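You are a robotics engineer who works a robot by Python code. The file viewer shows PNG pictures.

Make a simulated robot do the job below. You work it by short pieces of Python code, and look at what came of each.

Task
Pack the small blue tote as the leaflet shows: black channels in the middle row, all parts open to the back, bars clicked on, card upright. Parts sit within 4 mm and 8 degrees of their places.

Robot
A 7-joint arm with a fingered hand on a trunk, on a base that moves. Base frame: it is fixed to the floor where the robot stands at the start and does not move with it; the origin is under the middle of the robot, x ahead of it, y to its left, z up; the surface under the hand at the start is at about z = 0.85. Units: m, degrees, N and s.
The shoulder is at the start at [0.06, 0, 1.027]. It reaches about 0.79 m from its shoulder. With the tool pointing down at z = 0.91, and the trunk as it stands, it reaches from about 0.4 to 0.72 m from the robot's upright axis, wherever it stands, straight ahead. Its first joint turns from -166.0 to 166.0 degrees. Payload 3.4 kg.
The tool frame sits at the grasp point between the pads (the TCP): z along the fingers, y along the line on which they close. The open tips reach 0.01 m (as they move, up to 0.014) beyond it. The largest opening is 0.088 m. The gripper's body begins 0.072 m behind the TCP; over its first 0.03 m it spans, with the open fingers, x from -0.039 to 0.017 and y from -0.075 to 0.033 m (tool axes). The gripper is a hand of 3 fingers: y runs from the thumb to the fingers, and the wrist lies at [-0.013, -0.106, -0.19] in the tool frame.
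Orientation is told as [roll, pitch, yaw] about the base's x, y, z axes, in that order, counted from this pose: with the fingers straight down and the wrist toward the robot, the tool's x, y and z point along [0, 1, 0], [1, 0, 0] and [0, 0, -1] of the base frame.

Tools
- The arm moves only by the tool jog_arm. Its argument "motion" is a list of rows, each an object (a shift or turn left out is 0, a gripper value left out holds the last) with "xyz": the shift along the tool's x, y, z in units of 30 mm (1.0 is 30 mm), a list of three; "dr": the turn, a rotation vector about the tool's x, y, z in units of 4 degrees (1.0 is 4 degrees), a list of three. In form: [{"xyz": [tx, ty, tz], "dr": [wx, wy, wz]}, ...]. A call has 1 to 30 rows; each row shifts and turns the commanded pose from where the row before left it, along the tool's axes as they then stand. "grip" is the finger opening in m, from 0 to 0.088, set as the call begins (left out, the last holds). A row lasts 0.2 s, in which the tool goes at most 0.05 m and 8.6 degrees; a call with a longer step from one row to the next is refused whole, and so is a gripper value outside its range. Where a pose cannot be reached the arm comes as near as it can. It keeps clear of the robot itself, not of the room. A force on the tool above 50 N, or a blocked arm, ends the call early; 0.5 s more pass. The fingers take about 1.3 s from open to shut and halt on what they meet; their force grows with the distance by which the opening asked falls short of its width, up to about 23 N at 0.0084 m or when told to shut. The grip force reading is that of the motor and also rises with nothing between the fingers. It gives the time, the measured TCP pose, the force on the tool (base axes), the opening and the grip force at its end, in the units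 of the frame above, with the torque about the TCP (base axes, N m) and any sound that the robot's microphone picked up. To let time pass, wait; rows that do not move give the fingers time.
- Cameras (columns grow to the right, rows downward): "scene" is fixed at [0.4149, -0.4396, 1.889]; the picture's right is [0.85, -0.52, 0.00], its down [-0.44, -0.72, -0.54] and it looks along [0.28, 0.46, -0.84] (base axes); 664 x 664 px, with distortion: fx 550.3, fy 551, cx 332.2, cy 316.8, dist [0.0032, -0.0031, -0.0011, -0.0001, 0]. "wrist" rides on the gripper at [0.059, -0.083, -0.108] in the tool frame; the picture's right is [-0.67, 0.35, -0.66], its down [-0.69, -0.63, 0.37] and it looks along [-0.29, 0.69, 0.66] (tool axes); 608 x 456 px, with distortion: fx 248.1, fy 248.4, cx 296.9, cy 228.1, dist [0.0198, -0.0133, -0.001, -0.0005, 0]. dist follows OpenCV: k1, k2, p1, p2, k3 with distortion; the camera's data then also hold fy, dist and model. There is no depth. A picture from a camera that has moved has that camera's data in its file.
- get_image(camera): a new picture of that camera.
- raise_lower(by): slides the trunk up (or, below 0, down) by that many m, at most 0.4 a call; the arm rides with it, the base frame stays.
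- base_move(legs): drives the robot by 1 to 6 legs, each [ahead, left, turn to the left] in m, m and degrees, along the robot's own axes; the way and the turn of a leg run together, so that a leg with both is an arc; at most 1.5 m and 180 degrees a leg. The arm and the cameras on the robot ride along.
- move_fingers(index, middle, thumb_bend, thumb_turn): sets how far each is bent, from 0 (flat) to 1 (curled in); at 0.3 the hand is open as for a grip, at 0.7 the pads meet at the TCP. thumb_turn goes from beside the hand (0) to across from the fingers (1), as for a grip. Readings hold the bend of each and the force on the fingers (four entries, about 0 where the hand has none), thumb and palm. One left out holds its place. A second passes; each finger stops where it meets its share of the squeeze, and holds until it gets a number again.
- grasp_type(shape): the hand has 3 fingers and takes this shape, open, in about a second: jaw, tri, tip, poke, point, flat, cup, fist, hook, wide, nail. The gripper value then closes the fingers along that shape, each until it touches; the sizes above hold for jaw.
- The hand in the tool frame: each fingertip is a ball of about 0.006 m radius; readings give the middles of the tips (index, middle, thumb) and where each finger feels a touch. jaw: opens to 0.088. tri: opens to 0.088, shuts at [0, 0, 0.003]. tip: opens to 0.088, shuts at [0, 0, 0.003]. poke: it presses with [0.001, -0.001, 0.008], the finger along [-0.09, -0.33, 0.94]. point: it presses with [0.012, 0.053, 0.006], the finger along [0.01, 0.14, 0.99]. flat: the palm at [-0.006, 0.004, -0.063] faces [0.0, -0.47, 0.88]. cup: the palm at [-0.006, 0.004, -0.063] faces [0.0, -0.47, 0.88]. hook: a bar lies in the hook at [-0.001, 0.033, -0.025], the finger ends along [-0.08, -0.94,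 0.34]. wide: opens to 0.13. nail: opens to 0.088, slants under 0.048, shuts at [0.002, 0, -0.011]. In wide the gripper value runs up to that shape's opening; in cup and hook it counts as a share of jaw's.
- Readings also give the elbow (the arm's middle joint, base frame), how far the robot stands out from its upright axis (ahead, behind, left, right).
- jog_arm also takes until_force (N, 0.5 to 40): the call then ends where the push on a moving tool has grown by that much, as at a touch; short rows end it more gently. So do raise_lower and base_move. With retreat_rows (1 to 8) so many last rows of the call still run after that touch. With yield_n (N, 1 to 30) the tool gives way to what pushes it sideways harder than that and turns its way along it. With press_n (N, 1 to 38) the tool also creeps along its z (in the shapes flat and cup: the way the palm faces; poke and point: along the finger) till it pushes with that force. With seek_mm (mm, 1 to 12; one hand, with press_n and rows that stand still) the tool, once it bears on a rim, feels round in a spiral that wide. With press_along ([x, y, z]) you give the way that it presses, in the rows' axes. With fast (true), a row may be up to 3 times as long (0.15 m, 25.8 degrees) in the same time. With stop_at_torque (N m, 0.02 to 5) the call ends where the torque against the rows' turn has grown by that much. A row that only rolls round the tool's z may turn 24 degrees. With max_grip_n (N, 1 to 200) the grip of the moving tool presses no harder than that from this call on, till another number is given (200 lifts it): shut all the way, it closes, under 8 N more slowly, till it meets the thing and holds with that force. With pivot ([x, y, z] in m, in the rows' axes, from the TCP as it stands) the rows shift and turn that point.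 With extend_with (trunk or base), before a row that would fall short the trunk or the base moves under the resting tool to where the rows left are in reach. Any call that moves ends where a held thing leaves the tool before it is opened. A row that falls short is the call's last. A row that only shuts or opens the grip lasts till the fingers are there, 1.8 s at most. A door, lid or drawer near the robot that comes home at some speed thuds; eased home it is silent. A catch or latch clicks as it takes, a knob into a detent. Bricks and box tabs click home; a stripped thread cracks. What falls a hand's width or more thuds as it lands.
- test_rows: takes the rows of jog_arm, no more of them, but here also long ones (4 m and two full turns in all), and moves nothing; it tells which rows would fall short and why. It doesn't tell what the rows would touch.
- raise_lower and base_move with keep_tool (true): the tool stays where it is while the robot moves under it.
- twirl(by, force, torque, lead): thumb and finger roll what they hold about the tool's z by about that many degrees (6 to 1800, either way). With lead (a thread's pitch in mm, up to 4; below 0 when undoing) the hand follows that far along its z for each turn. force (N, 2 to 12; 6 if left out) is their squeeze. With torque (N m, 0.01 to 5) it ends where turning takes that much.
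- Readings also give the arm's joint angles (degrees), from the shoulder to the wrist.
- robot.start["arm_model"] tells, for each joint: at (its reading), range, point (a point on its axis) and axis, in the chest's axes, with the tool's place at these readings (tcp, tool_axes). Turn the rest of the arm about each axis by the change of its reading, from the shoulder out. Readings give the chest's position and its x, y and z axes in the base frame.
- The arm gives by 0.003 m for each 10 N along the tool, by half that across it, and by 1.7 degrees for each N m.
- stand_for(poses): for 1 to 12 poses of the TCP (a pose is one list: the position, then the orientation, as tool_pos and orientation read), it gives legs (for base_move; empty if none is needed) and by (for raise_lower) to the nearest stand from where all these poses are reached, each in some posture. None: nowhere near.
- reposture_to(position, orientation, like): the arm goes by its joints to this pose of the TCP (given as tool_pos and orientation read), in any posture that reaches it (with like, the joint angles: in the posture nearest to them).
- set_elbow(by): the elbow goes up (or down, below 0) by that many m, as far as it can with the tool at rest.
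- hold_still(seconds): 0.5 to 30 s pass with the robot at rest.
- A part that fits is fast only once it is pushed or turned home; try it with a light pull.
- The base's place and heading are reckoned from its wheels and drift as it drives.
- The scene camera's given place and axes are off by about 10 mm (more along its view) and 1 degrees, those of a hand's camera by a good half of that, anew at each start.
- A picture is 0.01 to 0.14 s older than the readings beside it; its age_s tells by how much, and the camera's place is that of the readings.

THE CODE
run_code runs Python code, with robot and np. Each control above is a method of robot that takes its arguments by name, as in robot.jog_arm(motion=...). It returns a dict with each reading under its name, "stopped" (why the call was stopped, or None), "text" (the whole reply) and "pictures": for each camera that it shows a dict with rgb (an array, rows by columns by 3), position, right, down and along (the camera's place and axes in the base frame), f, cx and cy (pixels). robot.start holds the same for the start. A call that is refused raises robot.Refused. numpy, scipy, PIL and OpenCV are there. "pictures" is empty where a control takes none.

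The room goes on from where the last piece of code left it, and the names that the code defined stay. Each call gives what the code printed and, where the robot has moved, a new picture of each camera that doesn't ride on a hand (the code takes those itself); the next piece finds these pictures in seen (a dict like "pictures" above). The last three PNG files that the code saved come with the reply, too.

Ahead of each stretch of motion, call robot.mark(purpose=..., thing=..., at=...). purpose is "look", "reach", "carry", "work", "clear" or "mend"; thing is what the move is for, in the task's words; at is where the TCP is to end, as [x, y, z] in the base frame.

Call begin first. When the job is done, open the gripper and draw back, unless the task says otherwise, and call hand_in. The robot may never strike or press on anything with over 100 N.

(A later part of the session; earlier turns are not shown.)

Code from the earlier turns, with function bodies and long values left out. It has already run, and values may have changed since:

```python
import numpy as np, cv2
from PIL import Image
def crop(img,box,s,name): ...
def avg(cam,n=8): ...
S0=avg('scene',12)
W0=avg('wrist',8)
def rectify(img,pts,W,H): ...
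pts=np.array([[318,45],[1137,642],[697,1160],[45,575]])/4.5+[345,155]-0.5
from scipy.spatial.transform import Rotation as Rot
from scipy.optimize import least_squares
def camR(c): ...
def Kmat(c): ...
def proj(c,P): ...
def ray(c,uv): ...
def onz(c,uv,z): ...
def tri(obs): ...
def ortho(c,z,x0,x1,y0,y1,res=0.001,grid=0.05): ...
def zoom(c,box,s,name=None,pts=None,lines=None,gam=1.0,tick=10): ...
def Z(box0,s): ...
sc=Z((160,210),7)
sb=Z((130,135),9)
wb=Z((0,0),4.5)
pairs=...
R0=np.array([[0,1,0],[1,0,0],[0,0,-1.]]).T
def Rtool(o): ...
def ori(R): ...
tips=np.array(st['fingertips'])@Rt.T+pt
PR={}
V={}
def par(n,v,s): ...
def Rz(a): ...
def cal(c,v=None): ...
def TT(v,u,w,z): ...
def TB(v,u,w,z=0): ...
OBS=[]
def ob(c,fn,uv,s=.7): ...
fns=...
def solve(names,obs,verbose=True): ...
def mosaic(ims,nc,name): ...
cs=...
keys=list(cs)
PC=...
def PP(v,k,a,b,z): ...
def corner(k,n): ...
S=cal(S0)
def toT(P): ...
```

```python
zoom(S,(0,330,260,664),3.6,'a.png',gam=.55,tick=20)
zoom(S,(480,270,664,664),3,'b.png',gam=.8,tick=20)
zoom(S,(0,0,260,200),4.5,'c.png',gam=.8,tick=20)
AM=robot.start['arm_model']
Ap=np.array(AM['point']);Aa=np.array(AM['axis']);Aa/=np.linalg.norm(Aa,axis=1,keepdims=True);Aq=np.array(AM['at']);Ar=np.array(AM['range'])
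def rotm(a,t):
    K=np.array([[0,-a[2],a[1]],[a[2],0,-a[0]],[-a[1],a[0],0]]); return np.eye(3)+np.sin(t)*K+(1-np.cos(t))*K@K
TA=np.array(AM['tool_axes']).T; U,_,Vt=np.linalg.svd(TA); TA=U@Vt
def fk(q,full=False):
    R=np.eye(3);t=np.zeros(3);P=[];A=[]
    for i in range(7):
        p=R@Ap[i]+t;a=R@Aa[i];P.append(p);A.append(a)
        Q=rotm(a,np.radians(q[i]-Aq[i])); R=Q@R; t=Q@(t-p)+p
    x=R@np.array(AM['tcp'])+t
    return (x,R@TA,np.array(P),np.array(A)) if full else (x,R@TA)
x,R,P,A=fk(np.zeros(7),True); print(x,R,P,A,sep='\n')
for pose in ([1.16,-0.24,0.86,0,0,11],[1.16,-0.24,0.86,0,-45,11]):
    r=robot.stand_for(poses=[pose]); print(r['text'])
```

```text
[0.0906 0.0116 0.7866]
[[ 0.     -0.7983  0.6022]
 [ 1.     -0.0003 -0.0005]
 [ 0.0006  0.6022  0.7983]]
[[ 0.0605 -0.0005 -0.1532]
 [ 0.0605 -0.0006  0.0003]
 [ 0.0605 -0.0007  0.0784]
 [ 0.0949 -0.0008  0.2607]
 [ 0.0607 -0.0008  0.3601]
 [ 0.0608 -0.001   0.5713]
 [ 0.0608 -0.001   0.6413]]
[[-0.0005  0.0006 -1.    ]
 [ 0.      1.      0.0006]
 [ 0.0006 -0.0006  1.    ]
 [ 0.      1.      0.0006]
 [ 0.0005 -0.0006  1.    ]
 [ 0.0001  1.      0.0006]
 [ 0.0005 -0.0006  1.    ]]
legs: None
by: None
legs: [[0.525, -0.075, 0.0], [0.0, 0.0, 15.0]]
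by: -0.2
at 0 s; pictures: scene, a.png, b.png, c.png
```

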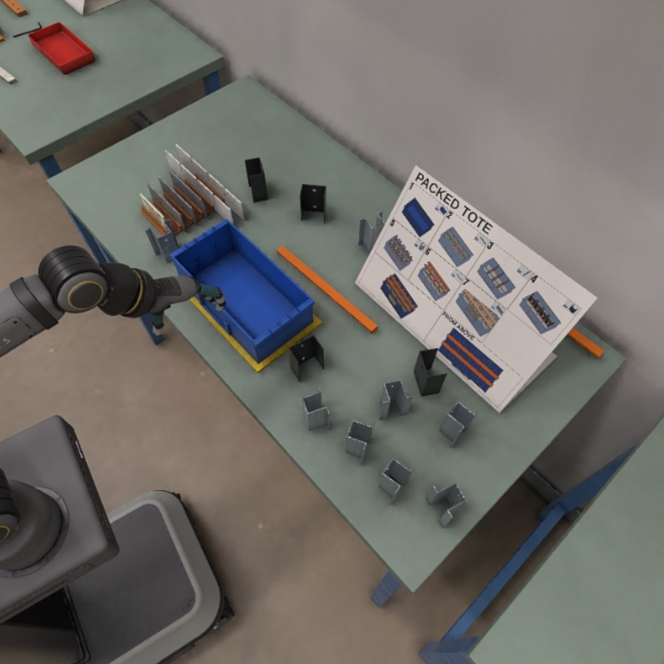

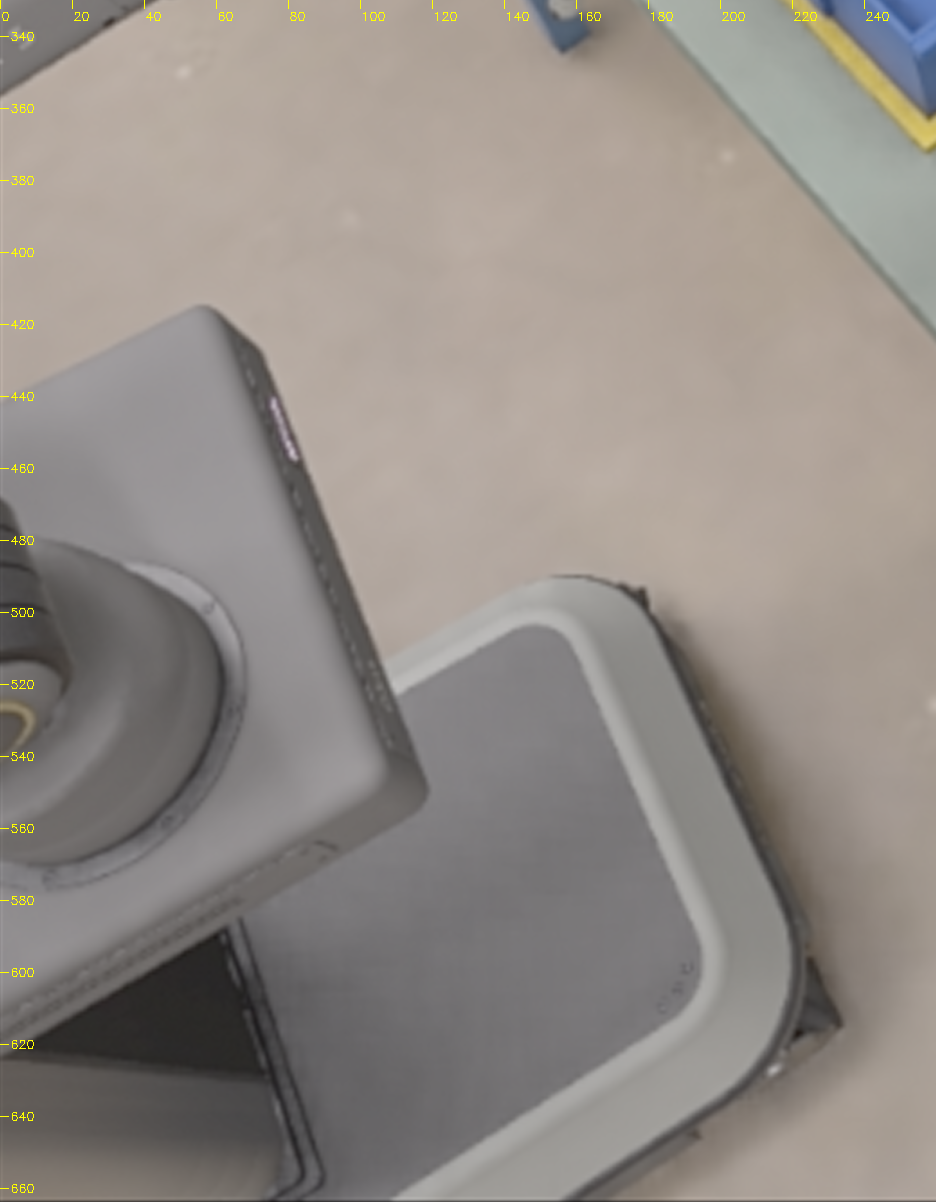

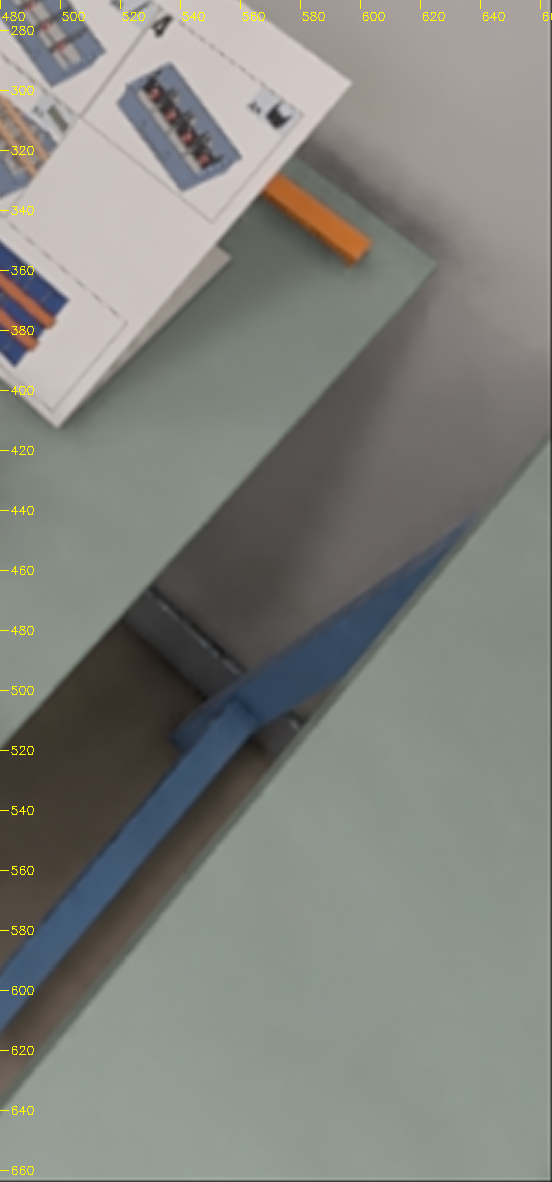

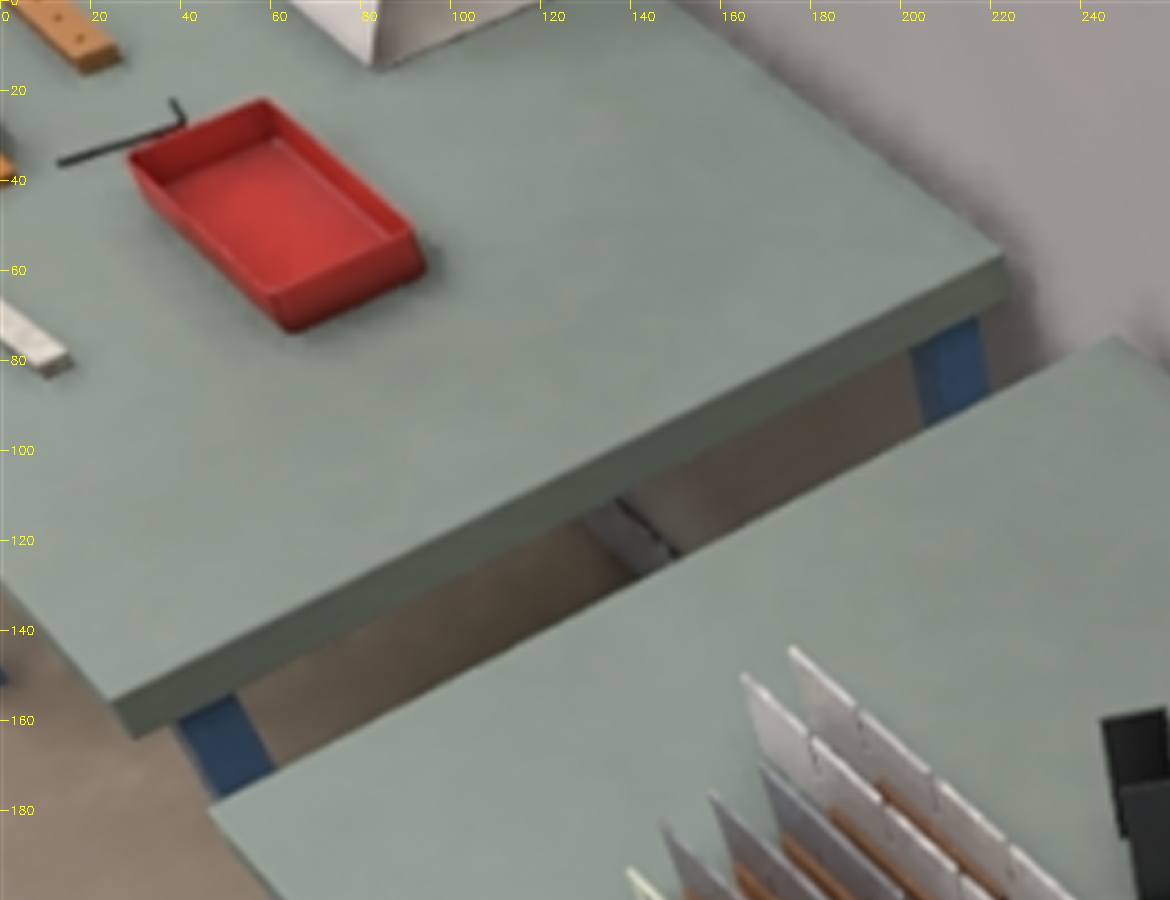

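```python
def ik(p,R,q0,iters=200,qref=None):
    q=np.array(q0,float)
    for it in range(iters):
        x,Rr,P,A=fk(q,True)
        e=np.r_[p-x,0.25*Rot.from_matrix(R@Rr.T).as_rotvec()]
        J=np.vstack([np.cross(A,x-P).T,0.25*A.T])
        Ji=J.T@np.linalg.inv(J@J.T+1e-4*np.eye(6))
        mid=Ar.mean(1);half=(Ar[:,1]-Ar[:,0])/2
        g=-((q-mid)/half)**7*0.3; g[2]+=-q[2]/147*0.15
        dq=Ji@e+((np.eye(7)-Ji@J)@g if it<iters-30 else 0)
        dq*=min(1,0.2/np.abs(dq).max())
        q=np.clip(q+np.degrees(dq),Ar[:,0],Ar[:,1])
    x,Rr=fk(q)
    return q,np.linalg.norm(p-x),np.degrees(np.linalg.norm(Rot.from_matrix(R@Rr.T).as_rotvec()))
def tryp(stand,u,v,z,psi,q0=None,tilt=0):
    su,sv,sh,sz=stand
    Q=Rz(np.radians(sh)); p=Q.T@np.array([u-su,v-sv,z+.852-1.027-sz]); R=Q.T@Rz(np.radians(psi))@Rot.from_euler('y',tilt,degrees=True).as_matrix()@R0
    q=np.array(q0 if q0 is not None else Aq)
    for f in (0.33,0.66): q,_,_=ik(p,Q.T@Rz(np.radians(psi*f))@R0,q,40)
    q,e,ea=ik(p,R,q,100)
    w=p+R@[-0.013,-0.106,-0.19]
    return q.round(0),round(e,4),round(ea,1),round(np.linalg.norm(w-Ap[1]),3)
for stand in [(-.385,.2,0,0),(-.385,.2,0,.08)]:
    print(stand)
    for n,a in dict(L1=(.149,.32,.045,0),L1up=(.149,.32,.16,0),X3=(.02,.33,.045,0),slotF=(-.024,0,.045,0),slotFup=(-.024,0,.16,0),xl=(0,.069,.045,-90),xr=(0,-.069,.045,-90),xl2=(0,.069,.045,90),xr2=(0,-.069,.045,90),C1=(.245,.237,.075,-27),C1up=(.22,.22,.19,-27),C2=(.294,.1,.075,41),C2up=(.25,.1,.19,30),c3=(-.018,-.034,.08,-180),c3up=(-.018,-.034,.19,-180),c4=(-.018,-.103,.08,-180),c4up=(-.018,-.103,.19,-180),C3=(-.003,-.197,.075,-102),c1=(-.018,.103,.08,0)).items():
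        print(n,*tryp(stand,*a))
print('leg',toT(onz(S,[(372,597),(383,607),(157,344)],0.0)))
```

```text
(-0.385, 0.2, 0, 0)
L1 [-16.  20.   1. 110. -35.  17.  47.] 0.0 0.0 0.388
L1up [-16.  10.   1. 100. -17.  35.  28.] 0.0 0.0 0.421
X3 [-23.  -2.   3. 138. -59.  18.  79.] 0.0 0.0 0.273
slotF [ 40.   3.  -7. 133.  60.  31. -96.] 0.0 0.0 0.294
slotFup [ 41. -10.  -6. 123.  36.  46. -67.] 0.0 0.0 0.337
xl [  6.   7.   2. 127. -49.  54. 118.] 0.0 0.0 0.318
xr [-26.  26. -60. 118. -20.  31.  77.] 0.0 0.0 0.356
xl2 [  46.   26.   14.  102.   25.   76. -134.] 0.0 0.0 0.416
xr2 [  62.   47.   22.   70.   10.   91. -134.] 0.0 0.0 0.508
C1 [-11.  36.  -2.  80. -33.  38.  57.] 0.0 0.0 0.483
C1up [ -8.  24.  -1.  76. -26.  51.  45.] 0.0 0.0 0.492
C2 [ 18.  70.   2.  20.  31.  71. -64.] 0.0061 0.5 0.582
C2up [ 19.  44.   1.  44.  28.  68. -54.] 0.0 0.0 0.555
c3 [  5.  37. -32.  82.  -2.  96. 143.] 0.0 0.0 0.477
c3up [  7.  32. -32.  69.  -7. 113. 139.] 0.0 0.0 0.511
c4 [ 19.  45. -27.  68.  -6.  99. 137.] 0.0 0.0 0.513
c4up [ 21.  42. -29.  52.  -8. 115. 131.] 0.0034 0.9 0.544
C3 [ 22.  30. -25.  91. -28.  45.  78.] 0.0 0.0 0.449
c1 [ 19. -16.  -9. 144.  39.  23. -60.] 0.0 0.0 0.247
(-0.385, 0.2, 0, 0.08)
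L1 [-28.  32. -14. 111. -59.   5.  76.] 0.0 0.0 0.383
L1up [-16.  16.   1. 108. -27.  22.  39.] 0.0 0.0 0.394
X3 [  -9.   15.   17.  139. -114.   21.  134.] 0.0 0.0 0.267
slotF [ -73.  -35. -118.  134.   -6.    5.  -51.] 0.0 0.0 0.289
slotFup [ 41.  -2.  -6. 131.  50.  35. -85.] 0.0 0.0 0.303
xl [ 11.  21.   7. 128. 119. -46. -44.] 0.0 0.0 0.313
xr [ 31.  27.   4. 119. 111. -37. -59.] 0.0 0.0 0.352
xl2 [  53.   38.   21.  103.   19.   64. -135.] 0.0 0.0 0.413
xr2 [  63.   56.   24.   72.    6.   82. -136.] 0.0 0.0 0.504
C1 [-13.  44.  -6.  83. -38.  29.  67.] 0.0 0.0 0.475
C1up [ -9.  27.  -2.  86. -31.  39.  54.] 0.0 0.0 0.465
C2 [ 18.  81.   1.  14.  32.  67. -67.] 0.0002 0.0 0.576
C2up [ 19.  44.   1.  59.  32.  55. -62.] 0.0 0.0 0.531
c3 [  3.  47. -35.  85.   4.  85. 142.] 0.0 0.0 0.468
c3up [  6.  35. -32.  79.  -4. 100. 143.] 0.0 0.0 0.484
c4 [ 17.  53. -29.  72.  -1.  89. 138.] 0.0 0.0 0.504
c4up [ 20.  43. -26.  65.  -7. 103. 136.] 0.0 0.0 0.519
C3 [ 10.  45. -41.  94. -10.  32.  72.] 0.0 0.0 0.44
c1 [-63. -19. -90. 147.  21.  -0. -54.] 0.0086 0.9 0.229
leg [[-0.1149 -0.5966 -0.852 ]
 [-0.1095 -0.6385 -0.852 ]
 [-0.1088  0.5959 -0.852 ]]
at 0 s; pictures: none, as the robot has not moved
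```

```python
LAST=dict(robot.start); ST='st0'; LOG=[]
def upd(r,show=True):
    global LAST
    LAST={**LAST,**{k:v for k,v in r.items() if k!='pictures'}}; LOG.append(dict(LAST))
    if show:
        print('t',r.get('time_s'),'pos',r.get('tool_pos'),'ori',r.get('orientation'),'F',r.get('force'),'T',r.get('ft_torque'),'w',r.get('gripper_width'),'gf',r.get('grip_force'),'q',r.get('joint angles'),'STOP' if r.get('stopped') else '',r.get('stopped') or '')
        known=set(robot.start.keys())
        ex={k:v for k,v in r.items() if k not in known}
        if ex: print('  ',ex)
    return r
STB={'st0':np.array([0.,0.])}
def drift(v=None,s=None):
    v=v or V; s=s or ST
    if s+'_x' not in v: return np.eye(3),np.zeros(3)
    Q=Rz(v[s+'_a']); b=np.r_[STB[s],0]; return Q,b-Q@b+[v[s+'_x'],v[s+'_y'],0]
def O2W(p,R=None):
    Q,t=drift(); return (Q@p+t) if R is None else (Q@p+t,Q@R)
def W2O(p,R=None):
    Q,t=drift(); return Q.T@(p-t) if R is None else (Q.T@(p-t),Q.T@R)
def T2W(u,w,z): return TT(V,u,w,z)
def leg_to(u,w,hd):
    x,y,h=LAST['robot x, y, heading']; h=np.radians(h)
    p=W2O(T2W(u,w,0)); ht=V['ta']+np.radians(hd)-V.get(ST+'_a',0)
    d=(Rz(-h)@(p-[x,y,0]))[:2]; th=ht-h
    M=np.eye(2) if abs(th)<1e-6 else np.array([[np.sin(th),-(1-np.cos(th))],[1-np.cos(th),np.sin(th)]])/th
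    a=np.linalg.solve(M,d); return [float(a[0]),float(a[1]),float(np.degrees(th))]
def new_station(name):
    global ST
    Q,t=drift(); a=V.get(ST+'_a',0); b=np.array(LAST['robot x, y, heading'][:2]); STB[name]=b
    d=Q@np.r_[b,0]+t-np.r_[b,0]
    par(name+'_x',d[0],.015);par(name+'_y',d[1],.015);par(name+'_a',a,.03); ST=name
IM={}
def snap(name,scene=True,n=4):
    c=avg('wrist',n); c['st']=ST; c['bxy']=STB[ST]; c['rd']=dict(LAST); IM[name]=c
    if scene:
        s=avg('scene',2); s['rd']=dict(LAST); s['st']=ST; IM[name+'_s']=s
    return c
W0['st']='st0';W0['bxy']=STB['st0'];W0['rd']=dict(LAST);IM['w0']=W0;IM['w0_s']=S0;S0['rd']=dict(LAST);S0['st']='st0'
leg=leg_to(-.46,.17,0); print(leg)
robot.mark(purpose='reach',thing='long divider',at=[float(a) for a in T2W(0.0,.23,.303)])
r=upd(robot.base_move(legs=[leg])); print(r['text'])
new_station('A')
c=snap('a0'); zoom(c,(0,0,608,456),2.2,'a.png',tick=50)
```

```text
[0.15563613282730454, 0.29598101053541404, 11.481824727133601]
t 2.4 pos [0.5616, 0.4536, 1.1548] ori [-0.1, -0.1, 11.6] F [0.0, -0.3, 0.1] T [0.01, -0.02, 0.03] w 0.0877 gf 0.1 q [-3.9, -9.2, 4.7, 95.3, -5.4, 57.3, 10.1]  
time_s: 2.4
tool_pos: [0.5616, 0.4536, 1.1548]
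orientation: [-0.1, -0.1, 11.6]
force: [0.0, -0.3, 0.1]
ft_torque: [0.01, -0.02, 0.03]
gripper_width: 0.0877
grip_force: 0.1
shape: jaw
bend: [0.3, 0.3, 0.3, 0.97]
finger forces: [0.1, 0.0, 0.1, 0.0, 0.0, 0.1]
fingertips: [[0.0049, 0.0485, 0.0025], [-0.0094, 0.05, 0.0027], [0.0001, -0.0499, 0.0013]]
joint angles: [-3.9, -9.2, 4.7, 95.3, -5.4, 57.3, 10.1]
elbow: [0.173, 0.3131, 1.2902]
trunk travel left (down, up): [-0.5, 0.09]
robot x, y, heading: [0.1244, 0.3019, 11.6]
stands out: [0.525, 0.275, 0.261, 0.272]
chest position: [0.1219, 0.3018, 1.0267]
chest axes: [[0.9792, 0.2029, 0.0004], [-0.2029, 0.9792, -0.0007], [-0.0006, 0.0006, 1.0]]
at 2 s; pictures: scene, a.png
```

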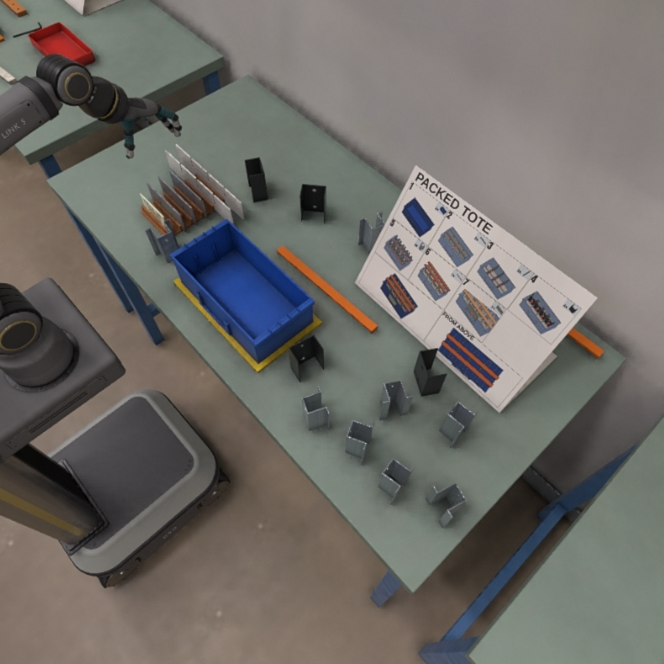

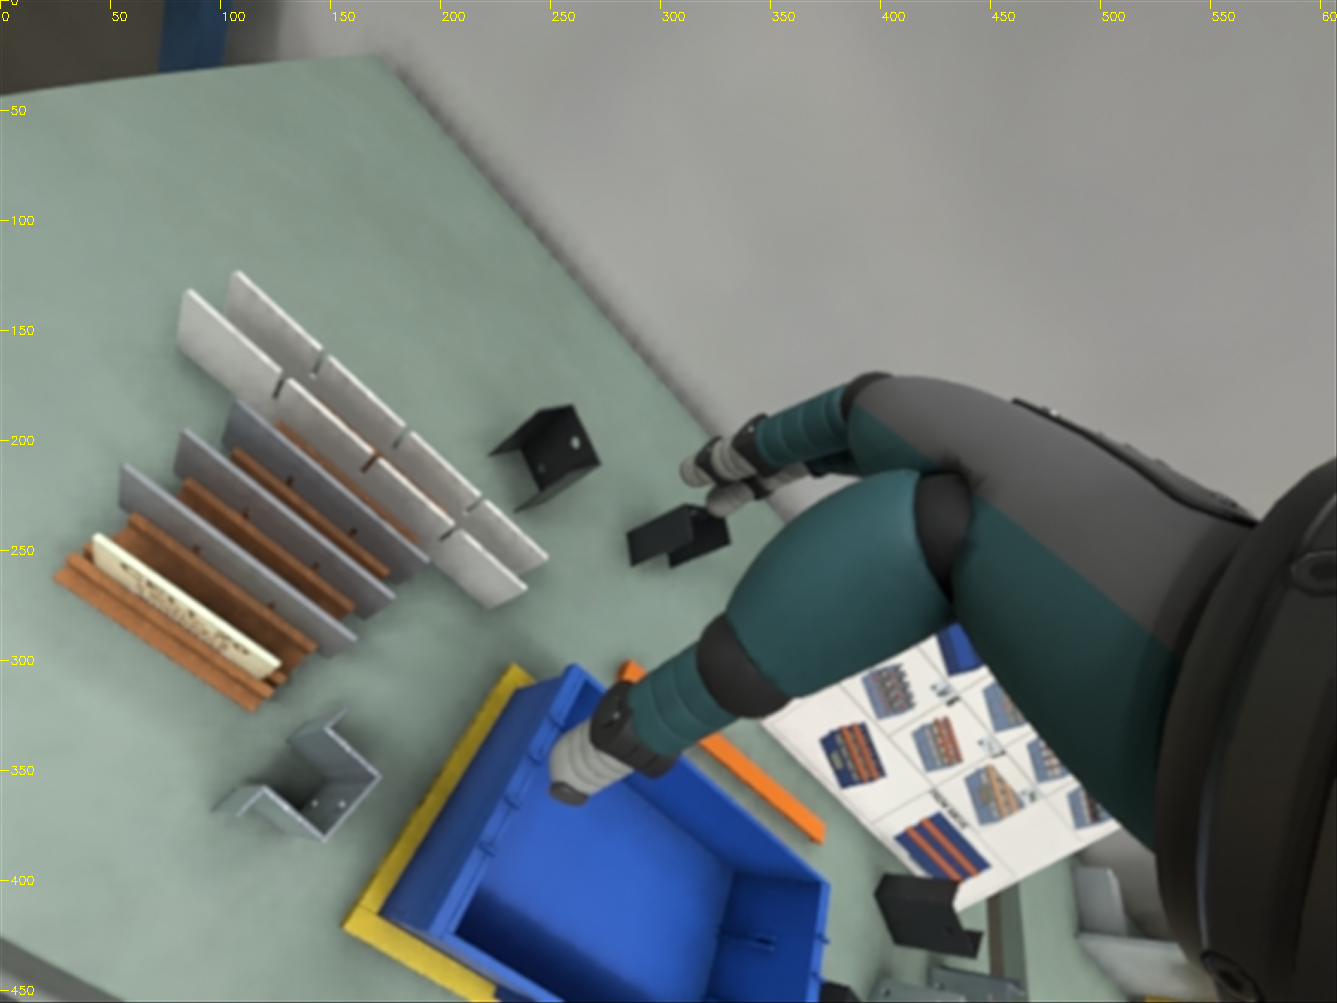

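```python
from scipy.ndimage import map_coordinates, gaussian_filter1d
class Trk(dict):
    def __init__(s,d): super().__init__(d); s.used=set()
    def __getitem__(s,k): s.used.add(k); return dict.__getitem__(s,k)
def cal(c,v=None):
    v=V if v is None else v
    k='s' if c['f']>400 else 'w'
    if '_R' not in c: c['_R']=camR(c)
    R=c['_R']; d=dict(c); del d['_R']
    pos=c['position']+R.T@np.array([v[k+'_tx'],v[k+'_ty'],v[k+'_tz']])
    R=Rot.from_rotvec([v[k+'_rx'],v[k+'_ry'],v[k+'_rz']]).as_matrix()@R
    if k=='w':
        Q,t=imcorr(c,v); pos=Q@pos+t; R=R@Q.T
    d['position']=pos; d['right'],d['down'],d['along']=R; d['R']=R
    return d
def imcorr(c,v):
    Q=np.eye(3);t=np.zeros(3); n=c.get('nm')
    if n and n+'.x' in v:
        p=np.array(c['rd']['tool_pos']); Q=Rot.from_rotvec([v[n+'.a'],v[n+'.b'],v[n+'.c']]).as_matrix(); t=p-Q@p+[v[n+'.x'],v[n+'.y'],v[n+'.z']]
    s=c.get('st')
    if s and (s+'_x') in v:
        Q2,t2=drift(v,s); Q,t=Q2@Q,Q2@t+t2
    return Q,t
def toolW(c,v):
    rd=c['rd']; Q,t=imcorr(c if c['f']<400 else IM[c['nm'][:-2]],v)
    return Q@np.array(rd['tool_pos'])+t,Q@Rtool(rd['orientation'])
def reg(n):
    IM[n]['nm']=n
    if n+'_s' in IM: IM[n+'_s']['nm']=n+'_s'
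    for a in 'xyz': par(n+'.'+a,0,.0004)
    for a in 'abc': par(n+'.'+a,0,np.radians(.07))
def loop(P): P=np.array(P,float); return np.stack([P,np.roll(P,-1,0)],1)
def prism(poly,z0,z1,ax=(0,1,2),bottom=True):
    poly=np.array(poly,float); T=np.c_[poly,np.full(len(poly),z1)];B=np.c_[poly,np.full(len(poly),z0)]
    E=np.concatenate([loop(T),np.stack([T,B],1)]+([loop(B)] if bottom else []))
    o=np.zeros_like(E); o[...,list(ax)]=E; return o
def rect(a0,a1,b0,b1): return [(a0,b0),(a1,b0),(a1,b1),(a0,b1)]
# each shape returns (edges, boxes) in its own frame
for n,val,s in [('ra',.0245,.002),('rg',.0045,.002),('rt',.002,.001),('rd',.005,.003),('rh',.058,.01),('g1',.0125,.004),('g2',.036,.004),('gt',.002,.001),('gh',.004,.002),('lipz',.004,.002),('yg',.0005,.001)]: par(n,val,s)
def sh_tote(v):
    W,L,H,t,lip,fl=[v[k] for k in ('Wo','Lo','H','tw','lip','fl')]; yl,yh=v['yl'],v['yh']
    E=[loop([(a,b,H) for a,b in rect(-W,W,-L-lip,L+lip)]),prism(rect(-W+t,W-t,-L+t,L-t),fl,H)]
    E.append(np.array([[(a,b,yh),(a,b,H-.008)] for a,b in rect(-W,W,-L,L)]))
    E.append(loop([(a,b,yh) for a,b in rect(-W,W,-L,L)]))
    E.append(prism(rect(-W-yl,W+yl,-L-yl,L+yl),0,yh))
    E.append(np.array([[(-W,s*(L+lip),H-v['lipz']),(W,s*(L+lip),H-v['lipz'])] for s in (1,-1)]))
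    B=[(-W,-W+t,-L,L,0,H),(W-t,W,-L,L,0,H),(-W,W,-L,-L+t,0,H),(-W,W,L-t,L,0,H),(-W,W,L,L+lip,H-v['lipz'],H),(-W,W,-L-lip,-L,H-v['lipz'],H),(-W-yl,-W,-L-yl,L+yl,0,yh),(W,W+yl,-L-yl,L+yl,0,yh),(-W,W,L,L+yl,0,yh),(-W,W,-L-yl,-L,0,yh)]
    return np.concatenate(E),B
for n,val,s in [('LL',.269,.004),('LH',.055,.005),('LT',.003,.001),('LP',.068,.002),('LN',.005,.002),('LD',.027,.005),('XL',.140,.003),('XH',.055,.005),('XP',.0243,.002),('KL',.10,.004),('KH',.05,.01),('KT',.003,.001),('BL',.31,.005),('BW',.02,.002),('BH',.011,.004),('pt',.002,.0005)]: par(n,val,s)
def sh_L(v):  # origin: middle of top edge; x thickness, y length, z up
    L,H,T,P,N,D=[v[k] for k in ('LL','LH','LT','LP','LN','LD')]
    poly=[(-L/2,-H),(L/2,-H),(L/2,0)]
    for c in (P,0,-P): poly+=[(c+N/2,0),(c+N/2,-D),(c-N/2,-D),(c-N/2,0)]
    poly+=[(-L/2,0)]
    e=[-L/2,-P-N/2,-P+N/2,-N/2,N/2,P-N/2,P+N/2,L/2]
    return prism(poly,-T/2,T/2,(1,2,0)),[(-T/2,T/2,-L/2,L/2,-H,-D)]+[(-T/2,T/2,e[i],e[i+1],-D,0) for i in (0,2,4,6)]
def sh_X(v):
    L,H,T,P,N,D=[v[k] for k in ('XL','XH','LT','XP','LN','LD')]
    poly=[(L/2,0),(-L/2,0),(-L/2,-H)]
    for c in (-P,P): poly+=[(c-N/2,-H),(c-N/2,-H+D),(c+N/2,-H+D),(c+N/2,-H)]
    poly+=[(L/2,-H)]
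    e=[-L/2,-P-N/2,-P+N/2,P-N/2,P+N/2,L/2]
    return prism(poly,-T/2,T/2,(1,2,0)),[(-T/2,T/2,-L/2,L/2,-H+D,0)]+[(-T/2,T/2,e[i],e[i+1],-H,-H+D) for i in (0,2,4)]
def sh_K(v):
    L,H,T=v['KL'],v['KH'],v['KT']; return prism(rect(-T/2,T/2,-L/2,L/2),-H,0),[(-T/2,T/2,-L/2,L/2,-H,0)]
def sh_C(v):
    W,D,H,t=v['CW']/2,v['CD']/2,v['CH'],v['pt']
    return prism([(-D,-W),(D,-W),(D,-W+t),(-D+t,-W+t),(-D+t,W-t),(D,W-t),(D,W),(-D,W)],0,H),[(-D,-D+t,-W,W,0,H),(-D,D,-W,-W+t,0,H),(-D,D,W-t,W,0,H)]
def sh_H(v):
    W,D,H,F,t=v['HW']/2,v['HD']/2,v['HH'],v['HF']/2,v['pt']
    return prism([(-D,-W),(D-t,-W),(D-t,-F),(D,-F),(D,-W+t),(-D+t,-W+t),(-D+t,W-t),(D,W-t),(D,F),(D-t,F),(D-t,W),(-D,W)],0,H),[(-D,-D+t,-W,W,0,H),(-D,D,-W,-W+t,0,H),(-D,D,W-t,W,0,H),(D-t,D,W,F,0,H),(D-t,D,-F,-W,0,H)]
def sh_B(v):
    L,W,H=v['BL']/2,v['BW']/2,v['BH']; return prism(rect(-W,W,-L,L),-.004,0),[(-W,W,-L,L,-.004,0)]
def sh_table(v): return loop([(a,b,0) for a,b in rect(0,v['bD'],0,v['bL'])])[[0,2,3]],[]
for n,val in dict(fW=.422,fD=.148,fH=.264).items(): par(n,val,.01)
def sh_leaf(v): return loop([(0,0,0.001),(0,-v['fW'],0.001),(v['fD'],-v['fW'],v['fH']),(v['fD'],0,v['fH'])])[1:],[]
def sh_rack(v): return np.zeros((0,2,3)),[(u+s*.0045-.0025,u+s*.0045+.0025,.267,.387,0,.027) for u in (.149,.1165,.084,.052,.02,-.0125) for s in (1,-1)]
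def pose6(n):
    return lambda v,c:(np.array([v[n+'x'],v[n+'y'],v[n+'z']]),Rz(v[n+'a'])@Rot.from_rotvec([v[n+'p'],v[n+'q'],0]).as_matrix())
def def6(n,p,a,sp=.01,sa=.05,st=.02):
    for k,val,s in zip('xyzapq',list(p)+[a,0,0],[sp,sp,sp,sa,st,st]): V.pop(n+k,None); par(n+k,val,s)
    return pose6(n)
def pose3(n): return lambda v,c:(np.array([v[n+'x'],v[n+'y'],v['zt']]),Rz(v[n+'a']))
OBJ={'tote':(sh_tote,pose3('t')),'table':(sh_table,pose3('b')),'rack':(sh_rack,pose3('t'))}
p=T2W(.218,-.123,0); par('fx',p[0],.01);par('fy',p[1],.01);par('fa',V['ta']-.015,.03); OBJ['leaf']=(sh_leaf,pose3('f'))
for k in PC: OBJ[k]=(sh_C if k[0]=='C' else sh_H,pose3(k))
for k,u,shp in [('L1',.149,sh_L),('L2',.1165,sh_L),('X1',.084,sh_X),('X2',.052,sh_X),('X3',.02,sh_X),('K1',-.0125,sh_K)]: OBJ[k]=(shp,def6(k,T2W(u,.334,.06),V['ta']))
OBJ['B1']=(sh_B,def6('B1',T2W(.155,-.09,.011),V['ta']+.025))
def hand_mask(c):
    m=np.zeros(c['rgb'].shape[:2],np.uint8); rd=c['rd']; cc=cal(c); p,R=toolW(c,V)
    tp=np.array(rd['fingertips'])@R.T+p; uv=proj(cc,tp)
    if c['f']<400:
        cv2.fillPoly(m,[np.array([(375,160),(450,165),(608,195),(608,456),(505,456),(505,400),(420,300),(375,230)])],1)
        for (a,b,w) in [(uv[0],(395,185),34),(uv[1],(400,205),34),(uv[2],(410,250),56)]:
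            cv2.line(m,tuple(int(x) for x in a),b,1,w)
            mid=(a+np.array(b))/2; cv2.circle(m,tuple(int(x) for x in mid),int(w*.75),1,-1)
        cv2.circle(m,(385,255),55,1,-1)
    else:
        J=[tp[0],tp[1],tp[2]]; w=p+R@[-.013,-.106,-.19]; pal=p+R@[-.01,-.01,-.08]
        def seg(a,b,r):
            for x in np.linspace(a,b,12):
                q=proj(cc,x)[0]; cv2.circle(m,(int(q[0]),int(q[1])),int(r*550/np.linalg.norm(x-cc['position'])),1,-1)
        for t_ in J: seg(t_,pal,.02)
        seg(pal,w,.055); seg(w,O2W(np.array(rd['elbow'])),.06)
    return m
def world(o,v,c):
    shp,pose=o; E,B=shp(v); p,R=pose(v,c); return E@R.T+p,(p,R,B)
def occluded(C,P,occ,eps=.0003):
    hid=np.zeros(len(P),bool)
    for p,R,B in occ:
        if not len(B): continue
        B=np.array(B); lo=B[:,::2]+eps*.5; hi=B[:,1::2]-eps*.5
        o=(C-p)@R; d=(P-C)@R; d[np.abs(d)<1e-9]=1e-9
        t0=(lo[None]-o)/d[:,None];t1=(hi[None]-o)/d[:,None]
        tn=np.minimum(t0,t1).max(2);tf=np.maximum(t0,t1).min(2)
        hid|=((tn<tf)&(tn<1)&(tf>0)).any(1)
    return hid
def samples(c,step=4):
    cc=cal(c); objs=c['objs']; Wd={k:world(o,V,c) for k,o in objs.items()}; occ=[w[1] for w in Wd.values()]
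    m=hand_mask(c) if c.get('mask',True) else np.zeros(c['rgb'].shape[:2],np.uint8); h,w=m.shape; out={}
    for k,(E,_) in Wd.items():
        I=[];P=[];D=[]
        for i,(a,b) in enumerate(E):
            dist=max(.05,np.linalg.norm((a+b)/2-cc['position'])); L=np.linalg.norm(a-b)*cc['f']/dist
            n=int(L/step)
            if n<1: continue
            t=(np.arange(n)+.5)/n; P.append(a+t[:,None]*(b-a)); D.append(np.tile((b-a)/np.linalg.norm(b-a),(n,1))); I+=[i]*n
        if not P: continue
        P=np.concatenate(P);D=np.concatenate(D);I=np.array(I); uv=proj(cc,P); T=proj(cc,P+1e-4*D)-uv; T/=np.linalg.norm(T,axis=1,keepdims=True)+1e-12
        ok=(uv[:,0]>5)&(uv[:,0]<w-6)&(uv[:,1]>5)&(uv[:,1]<h-6)
        ok[ok]&=m[uv[ok,1].astype(int),uv[ok,0].astype(int)]==0
        ok[ok]&=~occluded(cc['position'],P[ok],occ)
        if ok.any(): out[k]=(I[ok],uv[ok],T[ok])
    return out
def measure(c,rad=3,only=None,thr=5,sep=2.5):
    sm=samples(c); img=c['flt']; c['M']={k:m for k,m in c.get('M',{}).items() if only is not None and k not in only}
    s=np.arange(-rad-2,rad+2.01,.25)
    for k,(I,uv,T) in sm.items():
        if only is not None and k not in only: continue
        N=np.c_[-T[:,1],T[:,0]]
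        G=uv[:,None,None]+s[None,:,None,None]*N[:,None,None]+np.array([-1.5,0,1.5])[None,None,:,None]*T[:,None,None]
        pr=np.stack([map_coordinates(img[...,j],[G[...,1],G[...,0]],order=1,mode='nearest').mean(2) for j in range(3)],-1)
        g=np.linalg.norm(gaussian_filter1d(pr,2.2,axis=1,order=1),axis=2)*4
        pk=(g[:,1:-1]>=g[:,2:])&(g[:,1:-1]>g[:,:-2])&(np.abs(s[1:-1])<=rad)
        sc_=np.where(pk,g[:,1:-1]*np.exp(-.5*(s[1:-1]/(rad*.7))**2),0); j=sc_.argmax(1)+1; r=np.arange(len(j))
        gm=g[r,j]; off=s[j]+.25*.5*(g[r,j-1]-g[r,j+1])/(g[r,j-1]-2*gm+g[r,j+1]-1e-9)
        ok=(sc_.max(1)>0)&(gm>thr); q=uv+off[:,None]*N
        # near parallel model edges: give the hit to the nearest one, and weigh it down
        dv=uv[None]-uv[:,None]; al=np.abs((dv*T[:,None]).sum(2)); ac=(dv*N[:,None]).sum(2)
        nb=(I[None]!=I[:,None])&(al<3)&(np.abs(T@T.T)>.95)
        ok&=~(nb&(np.abs(ac-off[:,None])<np.abs(off)[:,None]-.05)).any(1)
        close=(nb&(np.abs(ac)<sep)).any(1)
        wt=np.minimum(1,gm/15)*np.where(close,.35,1)
        if ok.sum()>2:
            xn=cv2.undistortPoints(q[ok].reshape(-1,1,2),Kmat(c),np.array(c['dist'],float)).reshape(-1,2)
            cnt=np.bincount(I[ok])[I[ok]]
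            c['M'][k]=(I[ok],np.c_[xn,np.ones(len(xn))],wt[ok]/np.sqrt(1+cnt/8.),q[ok])
def eres(c,k,v,cc=None):
    cc=cc or cal(c,v); I,xn,wt,_=c['M'][k]; E,_=world(c['objs'][k],v,c)
    A=(E[:,0]-cc['position'])@cc['R'].T;B=(E[:,1]-cc['position'])@cc['R'].T; n=np.cross(A,B); n/=np.linalg.norm(n[:,:2],axis=1,keepdims=True)+1e-15
    return (n[I]*xn).sum(1)*c['f']
def fit(ims,free=None,fixed=(),iters=3,sig=.4,extra=(),verbose=False):
    blocks=[]
    for c in ims:
        for k in c.get('M',{}):
            if k in c['objs']: blocks.append(((lambda c,k:lambda v:eres(c,k,v))(c,k),c['M'][k][2]/sig,.6))
    for fn in extra: blocks.append((fn,1.,3.))
    deps=[]
    for fn,_,_ in blocks: t=Trk(V); fn(t); deps.append(t.used)
    names=sorted(set().union(*deps)); names=[n for n in names if (free is None or free(n)) and n not in fixed]; ix={n:i for i,n in enumerate(names)}
    for it in range(iters):
        Hs=np.diag([1/PR[n][1]**2 for n in names]); g=np.array([(V[n]-PR[n][0])/PR[n][1]**2 for n in names]); rs=[]
        for (fn,w,cs_),dp in zip(blocks,deps):
            dn=[n for n in dp if n in ix]; r=fn(V); rs.append(r)
            if not dn: continue
            J=np.zeros((len(r),len(dn)))
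            for j,n in enumerate(dn):
                o=V[n];V[n]=o+1e-6;J[:,j]=(fn(V)-r)/1e-6;V[n]=o
            ww=w**2/(1+(r/(cs_*(2 if it==0 else 1)))**2); id_=[ix[n] for n in dn]
            Hs[np.ix_(id_,id_)]+=J.T@(J*ww[:,None]); g[id_]+=J.T@(ww*r)
        d=-np.linalg.solve(Hs,g)
        for n,x in zip(names,d): V[n]+=x
    SD.update(zip(names,np.sqrt(np.diag(np.linalg.inv(Hs)))))
    rs=np.concatenate(rs); return len(rs),round(float(np.median(np.abs(rs))),3)
SD={}
def show(names): print(' '.join('%s=%.2f(%.2f)'%(n,V[n]*k,SD.get(n,0)*k) for n in (names.split() if isinstance(names,str) else names) for k in [57.296 if (n[-1] in 'apq' and n not in('lip','ra')) or '_r' in n else 1000]))
def overlay(c,box=None,s=2.2,name=None,gam=.85,meas=False,only=None):
    h,w=c['rgb'].shape[:2]; box=box or (0,0,w,h); im=zoom(c,box,s,gam=gam,tick=50 if s<4 else 10)
    for k,(I,uv,T) in samples(c,step=2 if s<4 else 1.2).items():
        if only and k not in only: continue
        for q in (uv-box[:2])*s:
            if 0<=q[0]<im.shape[1]-1 and 0<=q[1]<im.shape[0]-1: im[int(q[1]):int(q[1])+2,int(q[0]):int(q[0])+2]=(255,0,0)
    if meas:
        for k,m in c.get('M',{}).items():
            for q in (m[3]-box[:2])*s: cv2.circle(im,(int(q[0]),int(q[1])),1,(0,255,0),-1)
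    if name: Image.fromarray(im).save(name)
    return im
for n in ('w0','a0'):
    reg(n); IM[n]['objs']=dict(OBJ); IM[n+'_s']['objs']=dict(OBJ)
overlay(IM['a0'],name='a.png'); overlay(IM['a0_s'],(120,130,520,550),3,'b.png')
```

```text
at 2 s; pictures: a.png, b.png
```

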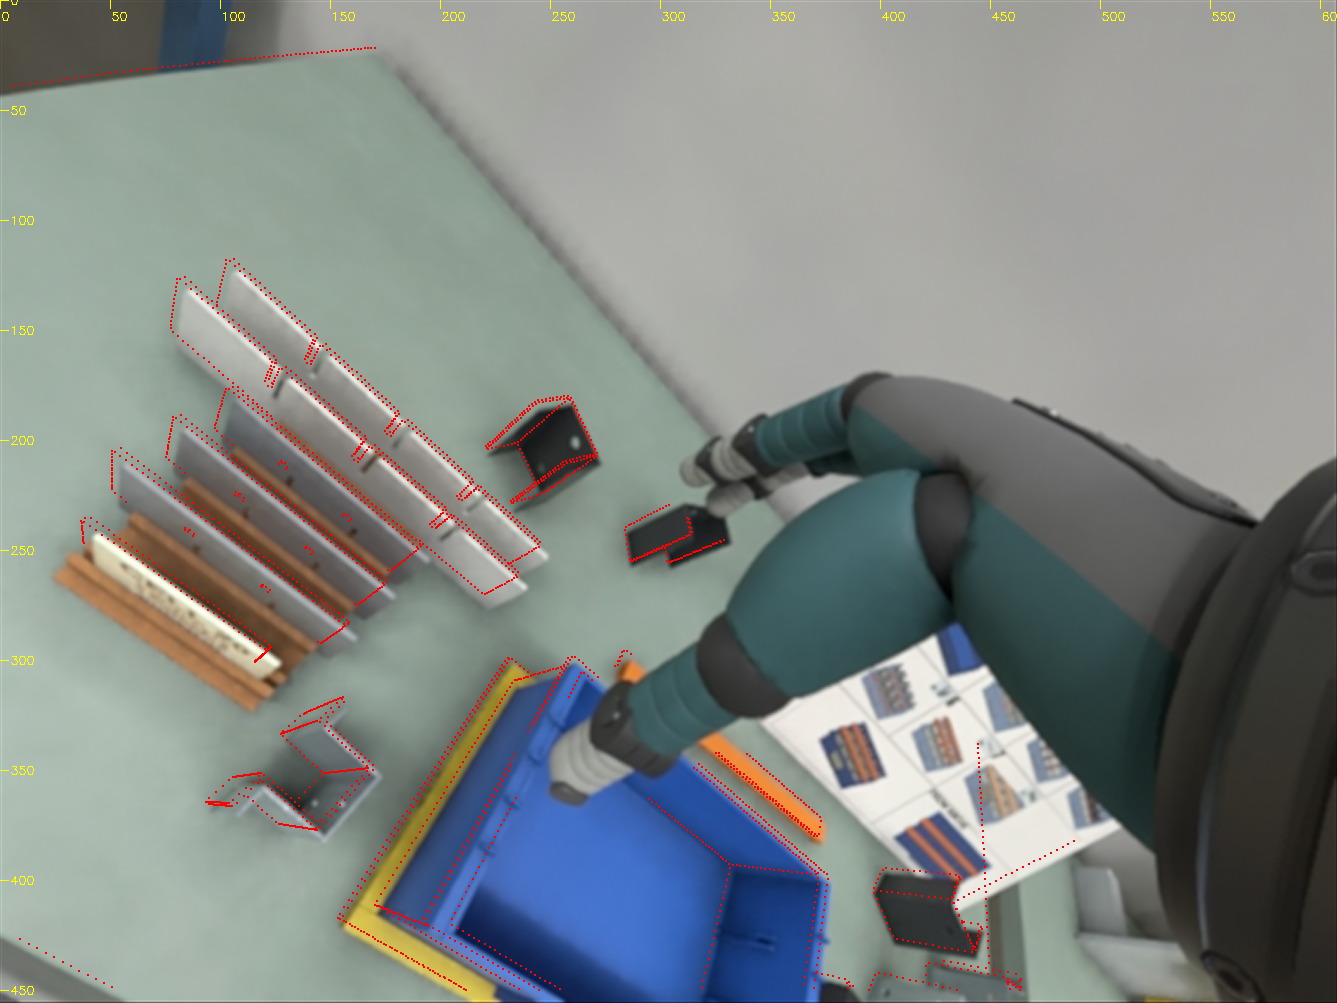

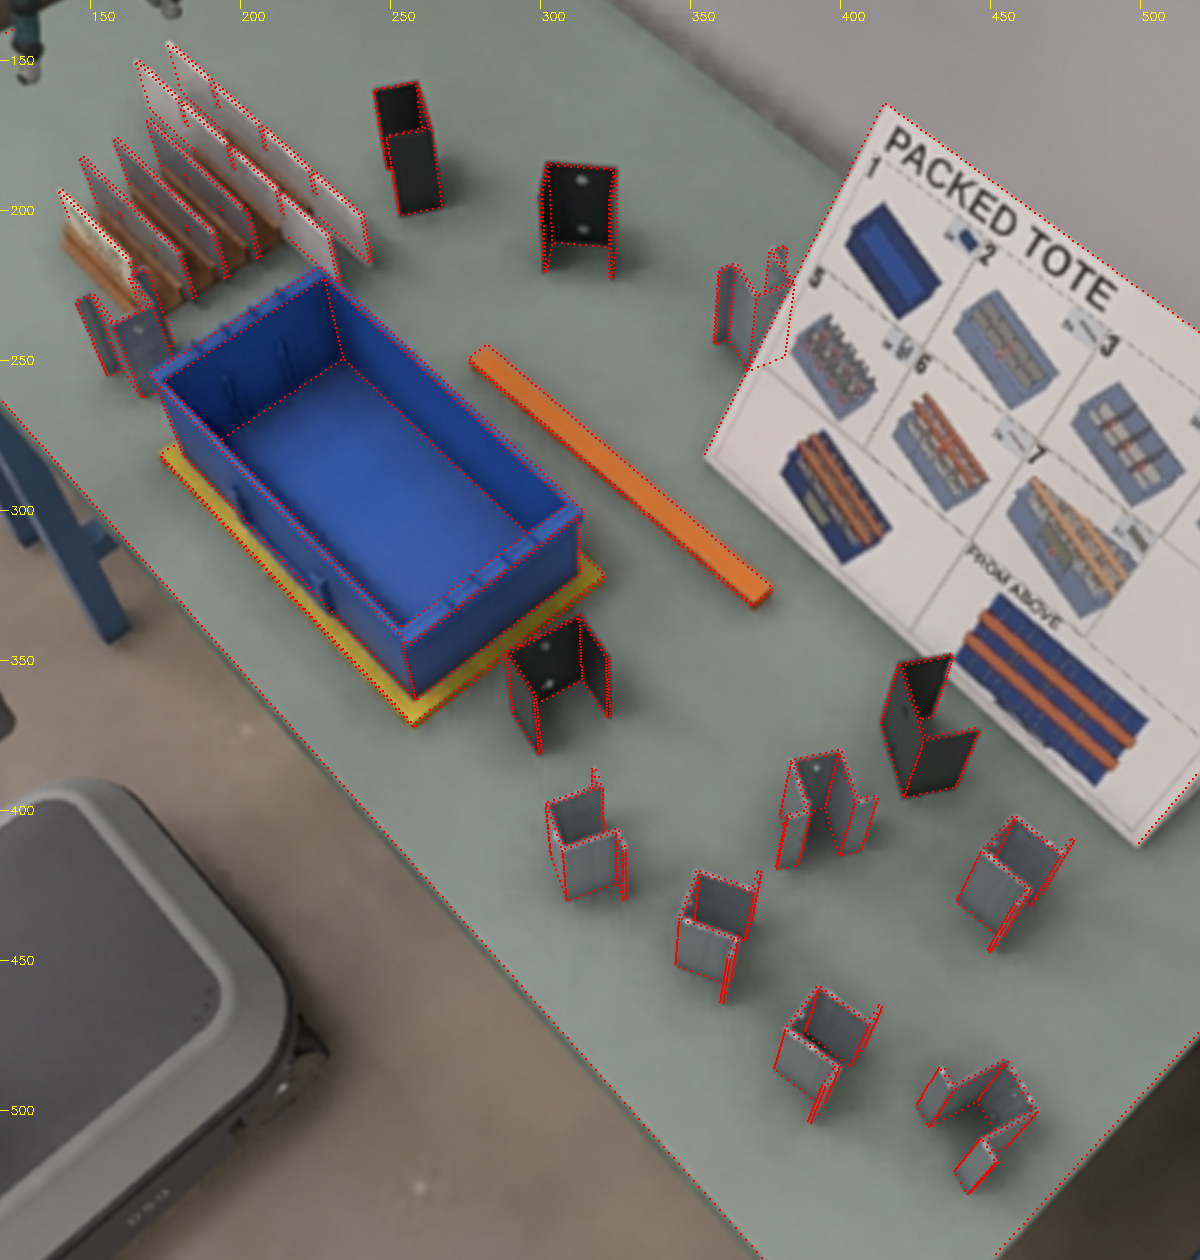

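```python
def ptob(c,fn,uv,s=1.): 
    uv=np.array(uv,float); return lambda v:(proj(cal(c,v),fn(v))[0]-uv)/s
def tipW(c,i): 
    def f(v):
        p,R=toolW(c,v); return p+R@np.array(c['rd']['fingertips'][i])
    return f
A0=IM['a0']; z=Z((0,0),2.2)
ini=[ptob(A0,lambda v:TT(v,v['Wo'],v['Lo']+v['lip'],v['H']),z(574,663)),ptob(A0,lambda v:TT(v,v['Wo'],-v['Lo']-v['lip'],v['H']),z(830,884)),
 ptob(A0,lambda v:TT(v,-v['Wo']-v['yl'],v['Lo']+v['yl'],0),z(342,927)),ptob(A0,lambda v:TB(v,v['bD'],v['bL']),z(378,53)),
 ptob(A0,corner('H1','wLt'),z(325,840)),ptob(A0,corner('H1','wRt'),z(382,776)),ptob(A0,corner('C1','wLt'),z(601,463)),ptob(A0,corner('C1','wRt'),z(573,404)),
 ptob(A0,lambda v:T2W(.149,.469,.06),z(237,271),2),ptob(A0,lambda v:T2W(.149,.199,.06),z(548,558),2)]
print(fit([],free=lambda n:n.startswith('A_'),extra=ini)); show('A_x A_y A_a'); print([f(V).round(1) for f in ini])
TIPS=[ptob(S0,tipW(S0,1),(218.8,307.3),1),ptob(S0,tipW(S0,2),(157,331.5),1.5),ptob(W0,tipW(W0,0),(315.5,214.8),1.5),ptob(W0,tipW(W0,1),(327,228.5),1.5),ptob(W0,tipW(W0,2),(260,351),3)]
IM['w0_s']['objs']={}
ims=[IM['w0'],IM['a0'],IM['a0_s']]
for rad in (3,2.5,2,2):
    for c in ims: measure(c,rad)
    print(fit(ims,extra=TIPS))
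CAL='s_tx s_ty s_tz s_rx s_ry s_rz w_tx w_ty w_tz w_rx w_ry w_rz zt'
show(CAL); show('A_x A_y A_a tx ty ta Lo Wo H tw lip fl yl yh'); show('LL LH LT LP LN LD XL XH XP KL KH KT CW CD CH HW HD HF HH pt BL BW')
overlay(IM['a0'],(0,90,400,456),3.2,name='a.png'); overlay(IM['w0'],(0,0,400,366),3.2,name='b.png')
c=IM['a0_s']; zoom(cal(c),(90,80,200,180),10,'c.png',pts=[tipW(c,i)(V) for i in range(3)])
```

```text
(20, 0.558)
A_x=1.33(0.51) A_y=5.48(1.24) A_a=0.12(0.12)
[array([1.5, 0.1]), array([ 0.6, -0.5]), array([ 0. , -0.2]), array([1.1, 0.1]), array([-0.3,  0.6]), array([-0.4,  0.8]), array([ 0.3, -0.5]), array([ 0.3, -0.8]), array([-0.6, -1.2]), array([-0.6, -1.4])]
(3410, 0.185)
(3548, 0.164)
(3712, 0.171)
(3742, 0.171)
s_tx=1.00(2.71) s_ty=0.78(1.65) s_tz=8.27(4.01) s_rx=0.89(0.07) s_ry=-0.25(0.15) s_rz=0.22(0.22) w_tx=-3.95(0.74) w_ty=2.48(0.84) w_tz=-3.29(1.36) w_rx=0.67(0.18) w_ry=-0.01(0.11) w_rz=0.22(0.18) zt=850.02(1.64)
A_x=1.07(1.98) A_y=5.67(2.09) A_a=0.10(0.11) tx=608.10(1.30) ty=233.52(1.17) ta=11.10(0.26) Lo=140.57(0.62) Wo=76.04(0.34) H=99.21(0.54) tw=4.02(0.13) lip=7.94(0.21) fl=4.40(0.42) yl=13.25(0.19) yh=7.41(0.44)
LL=271.53(1.31) LH=57.58(1.11) LT=3.86(0.15) LP=68.70(0.48) LN=3.97(0.49) LD=27.00(5.00) XL=142.69(0.81) XH=58.35(1.54) XP=24.61(0.54) KL=100.33(1.24) KH=50.00(10.00) KT=3.67(0.24) CW=57.81(0.37) CD=37.04(0.29) CH=89.48(0.67) HW=34.23(0.29) HD=37.72(0.27) HF=57.44(0.57) HH=88.31(0.74) pt=2.01(0.13) BL=309.25(1.69) BW=19.92(0.78)
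at 2 s; pictures: a.png, b.png, c.png
```

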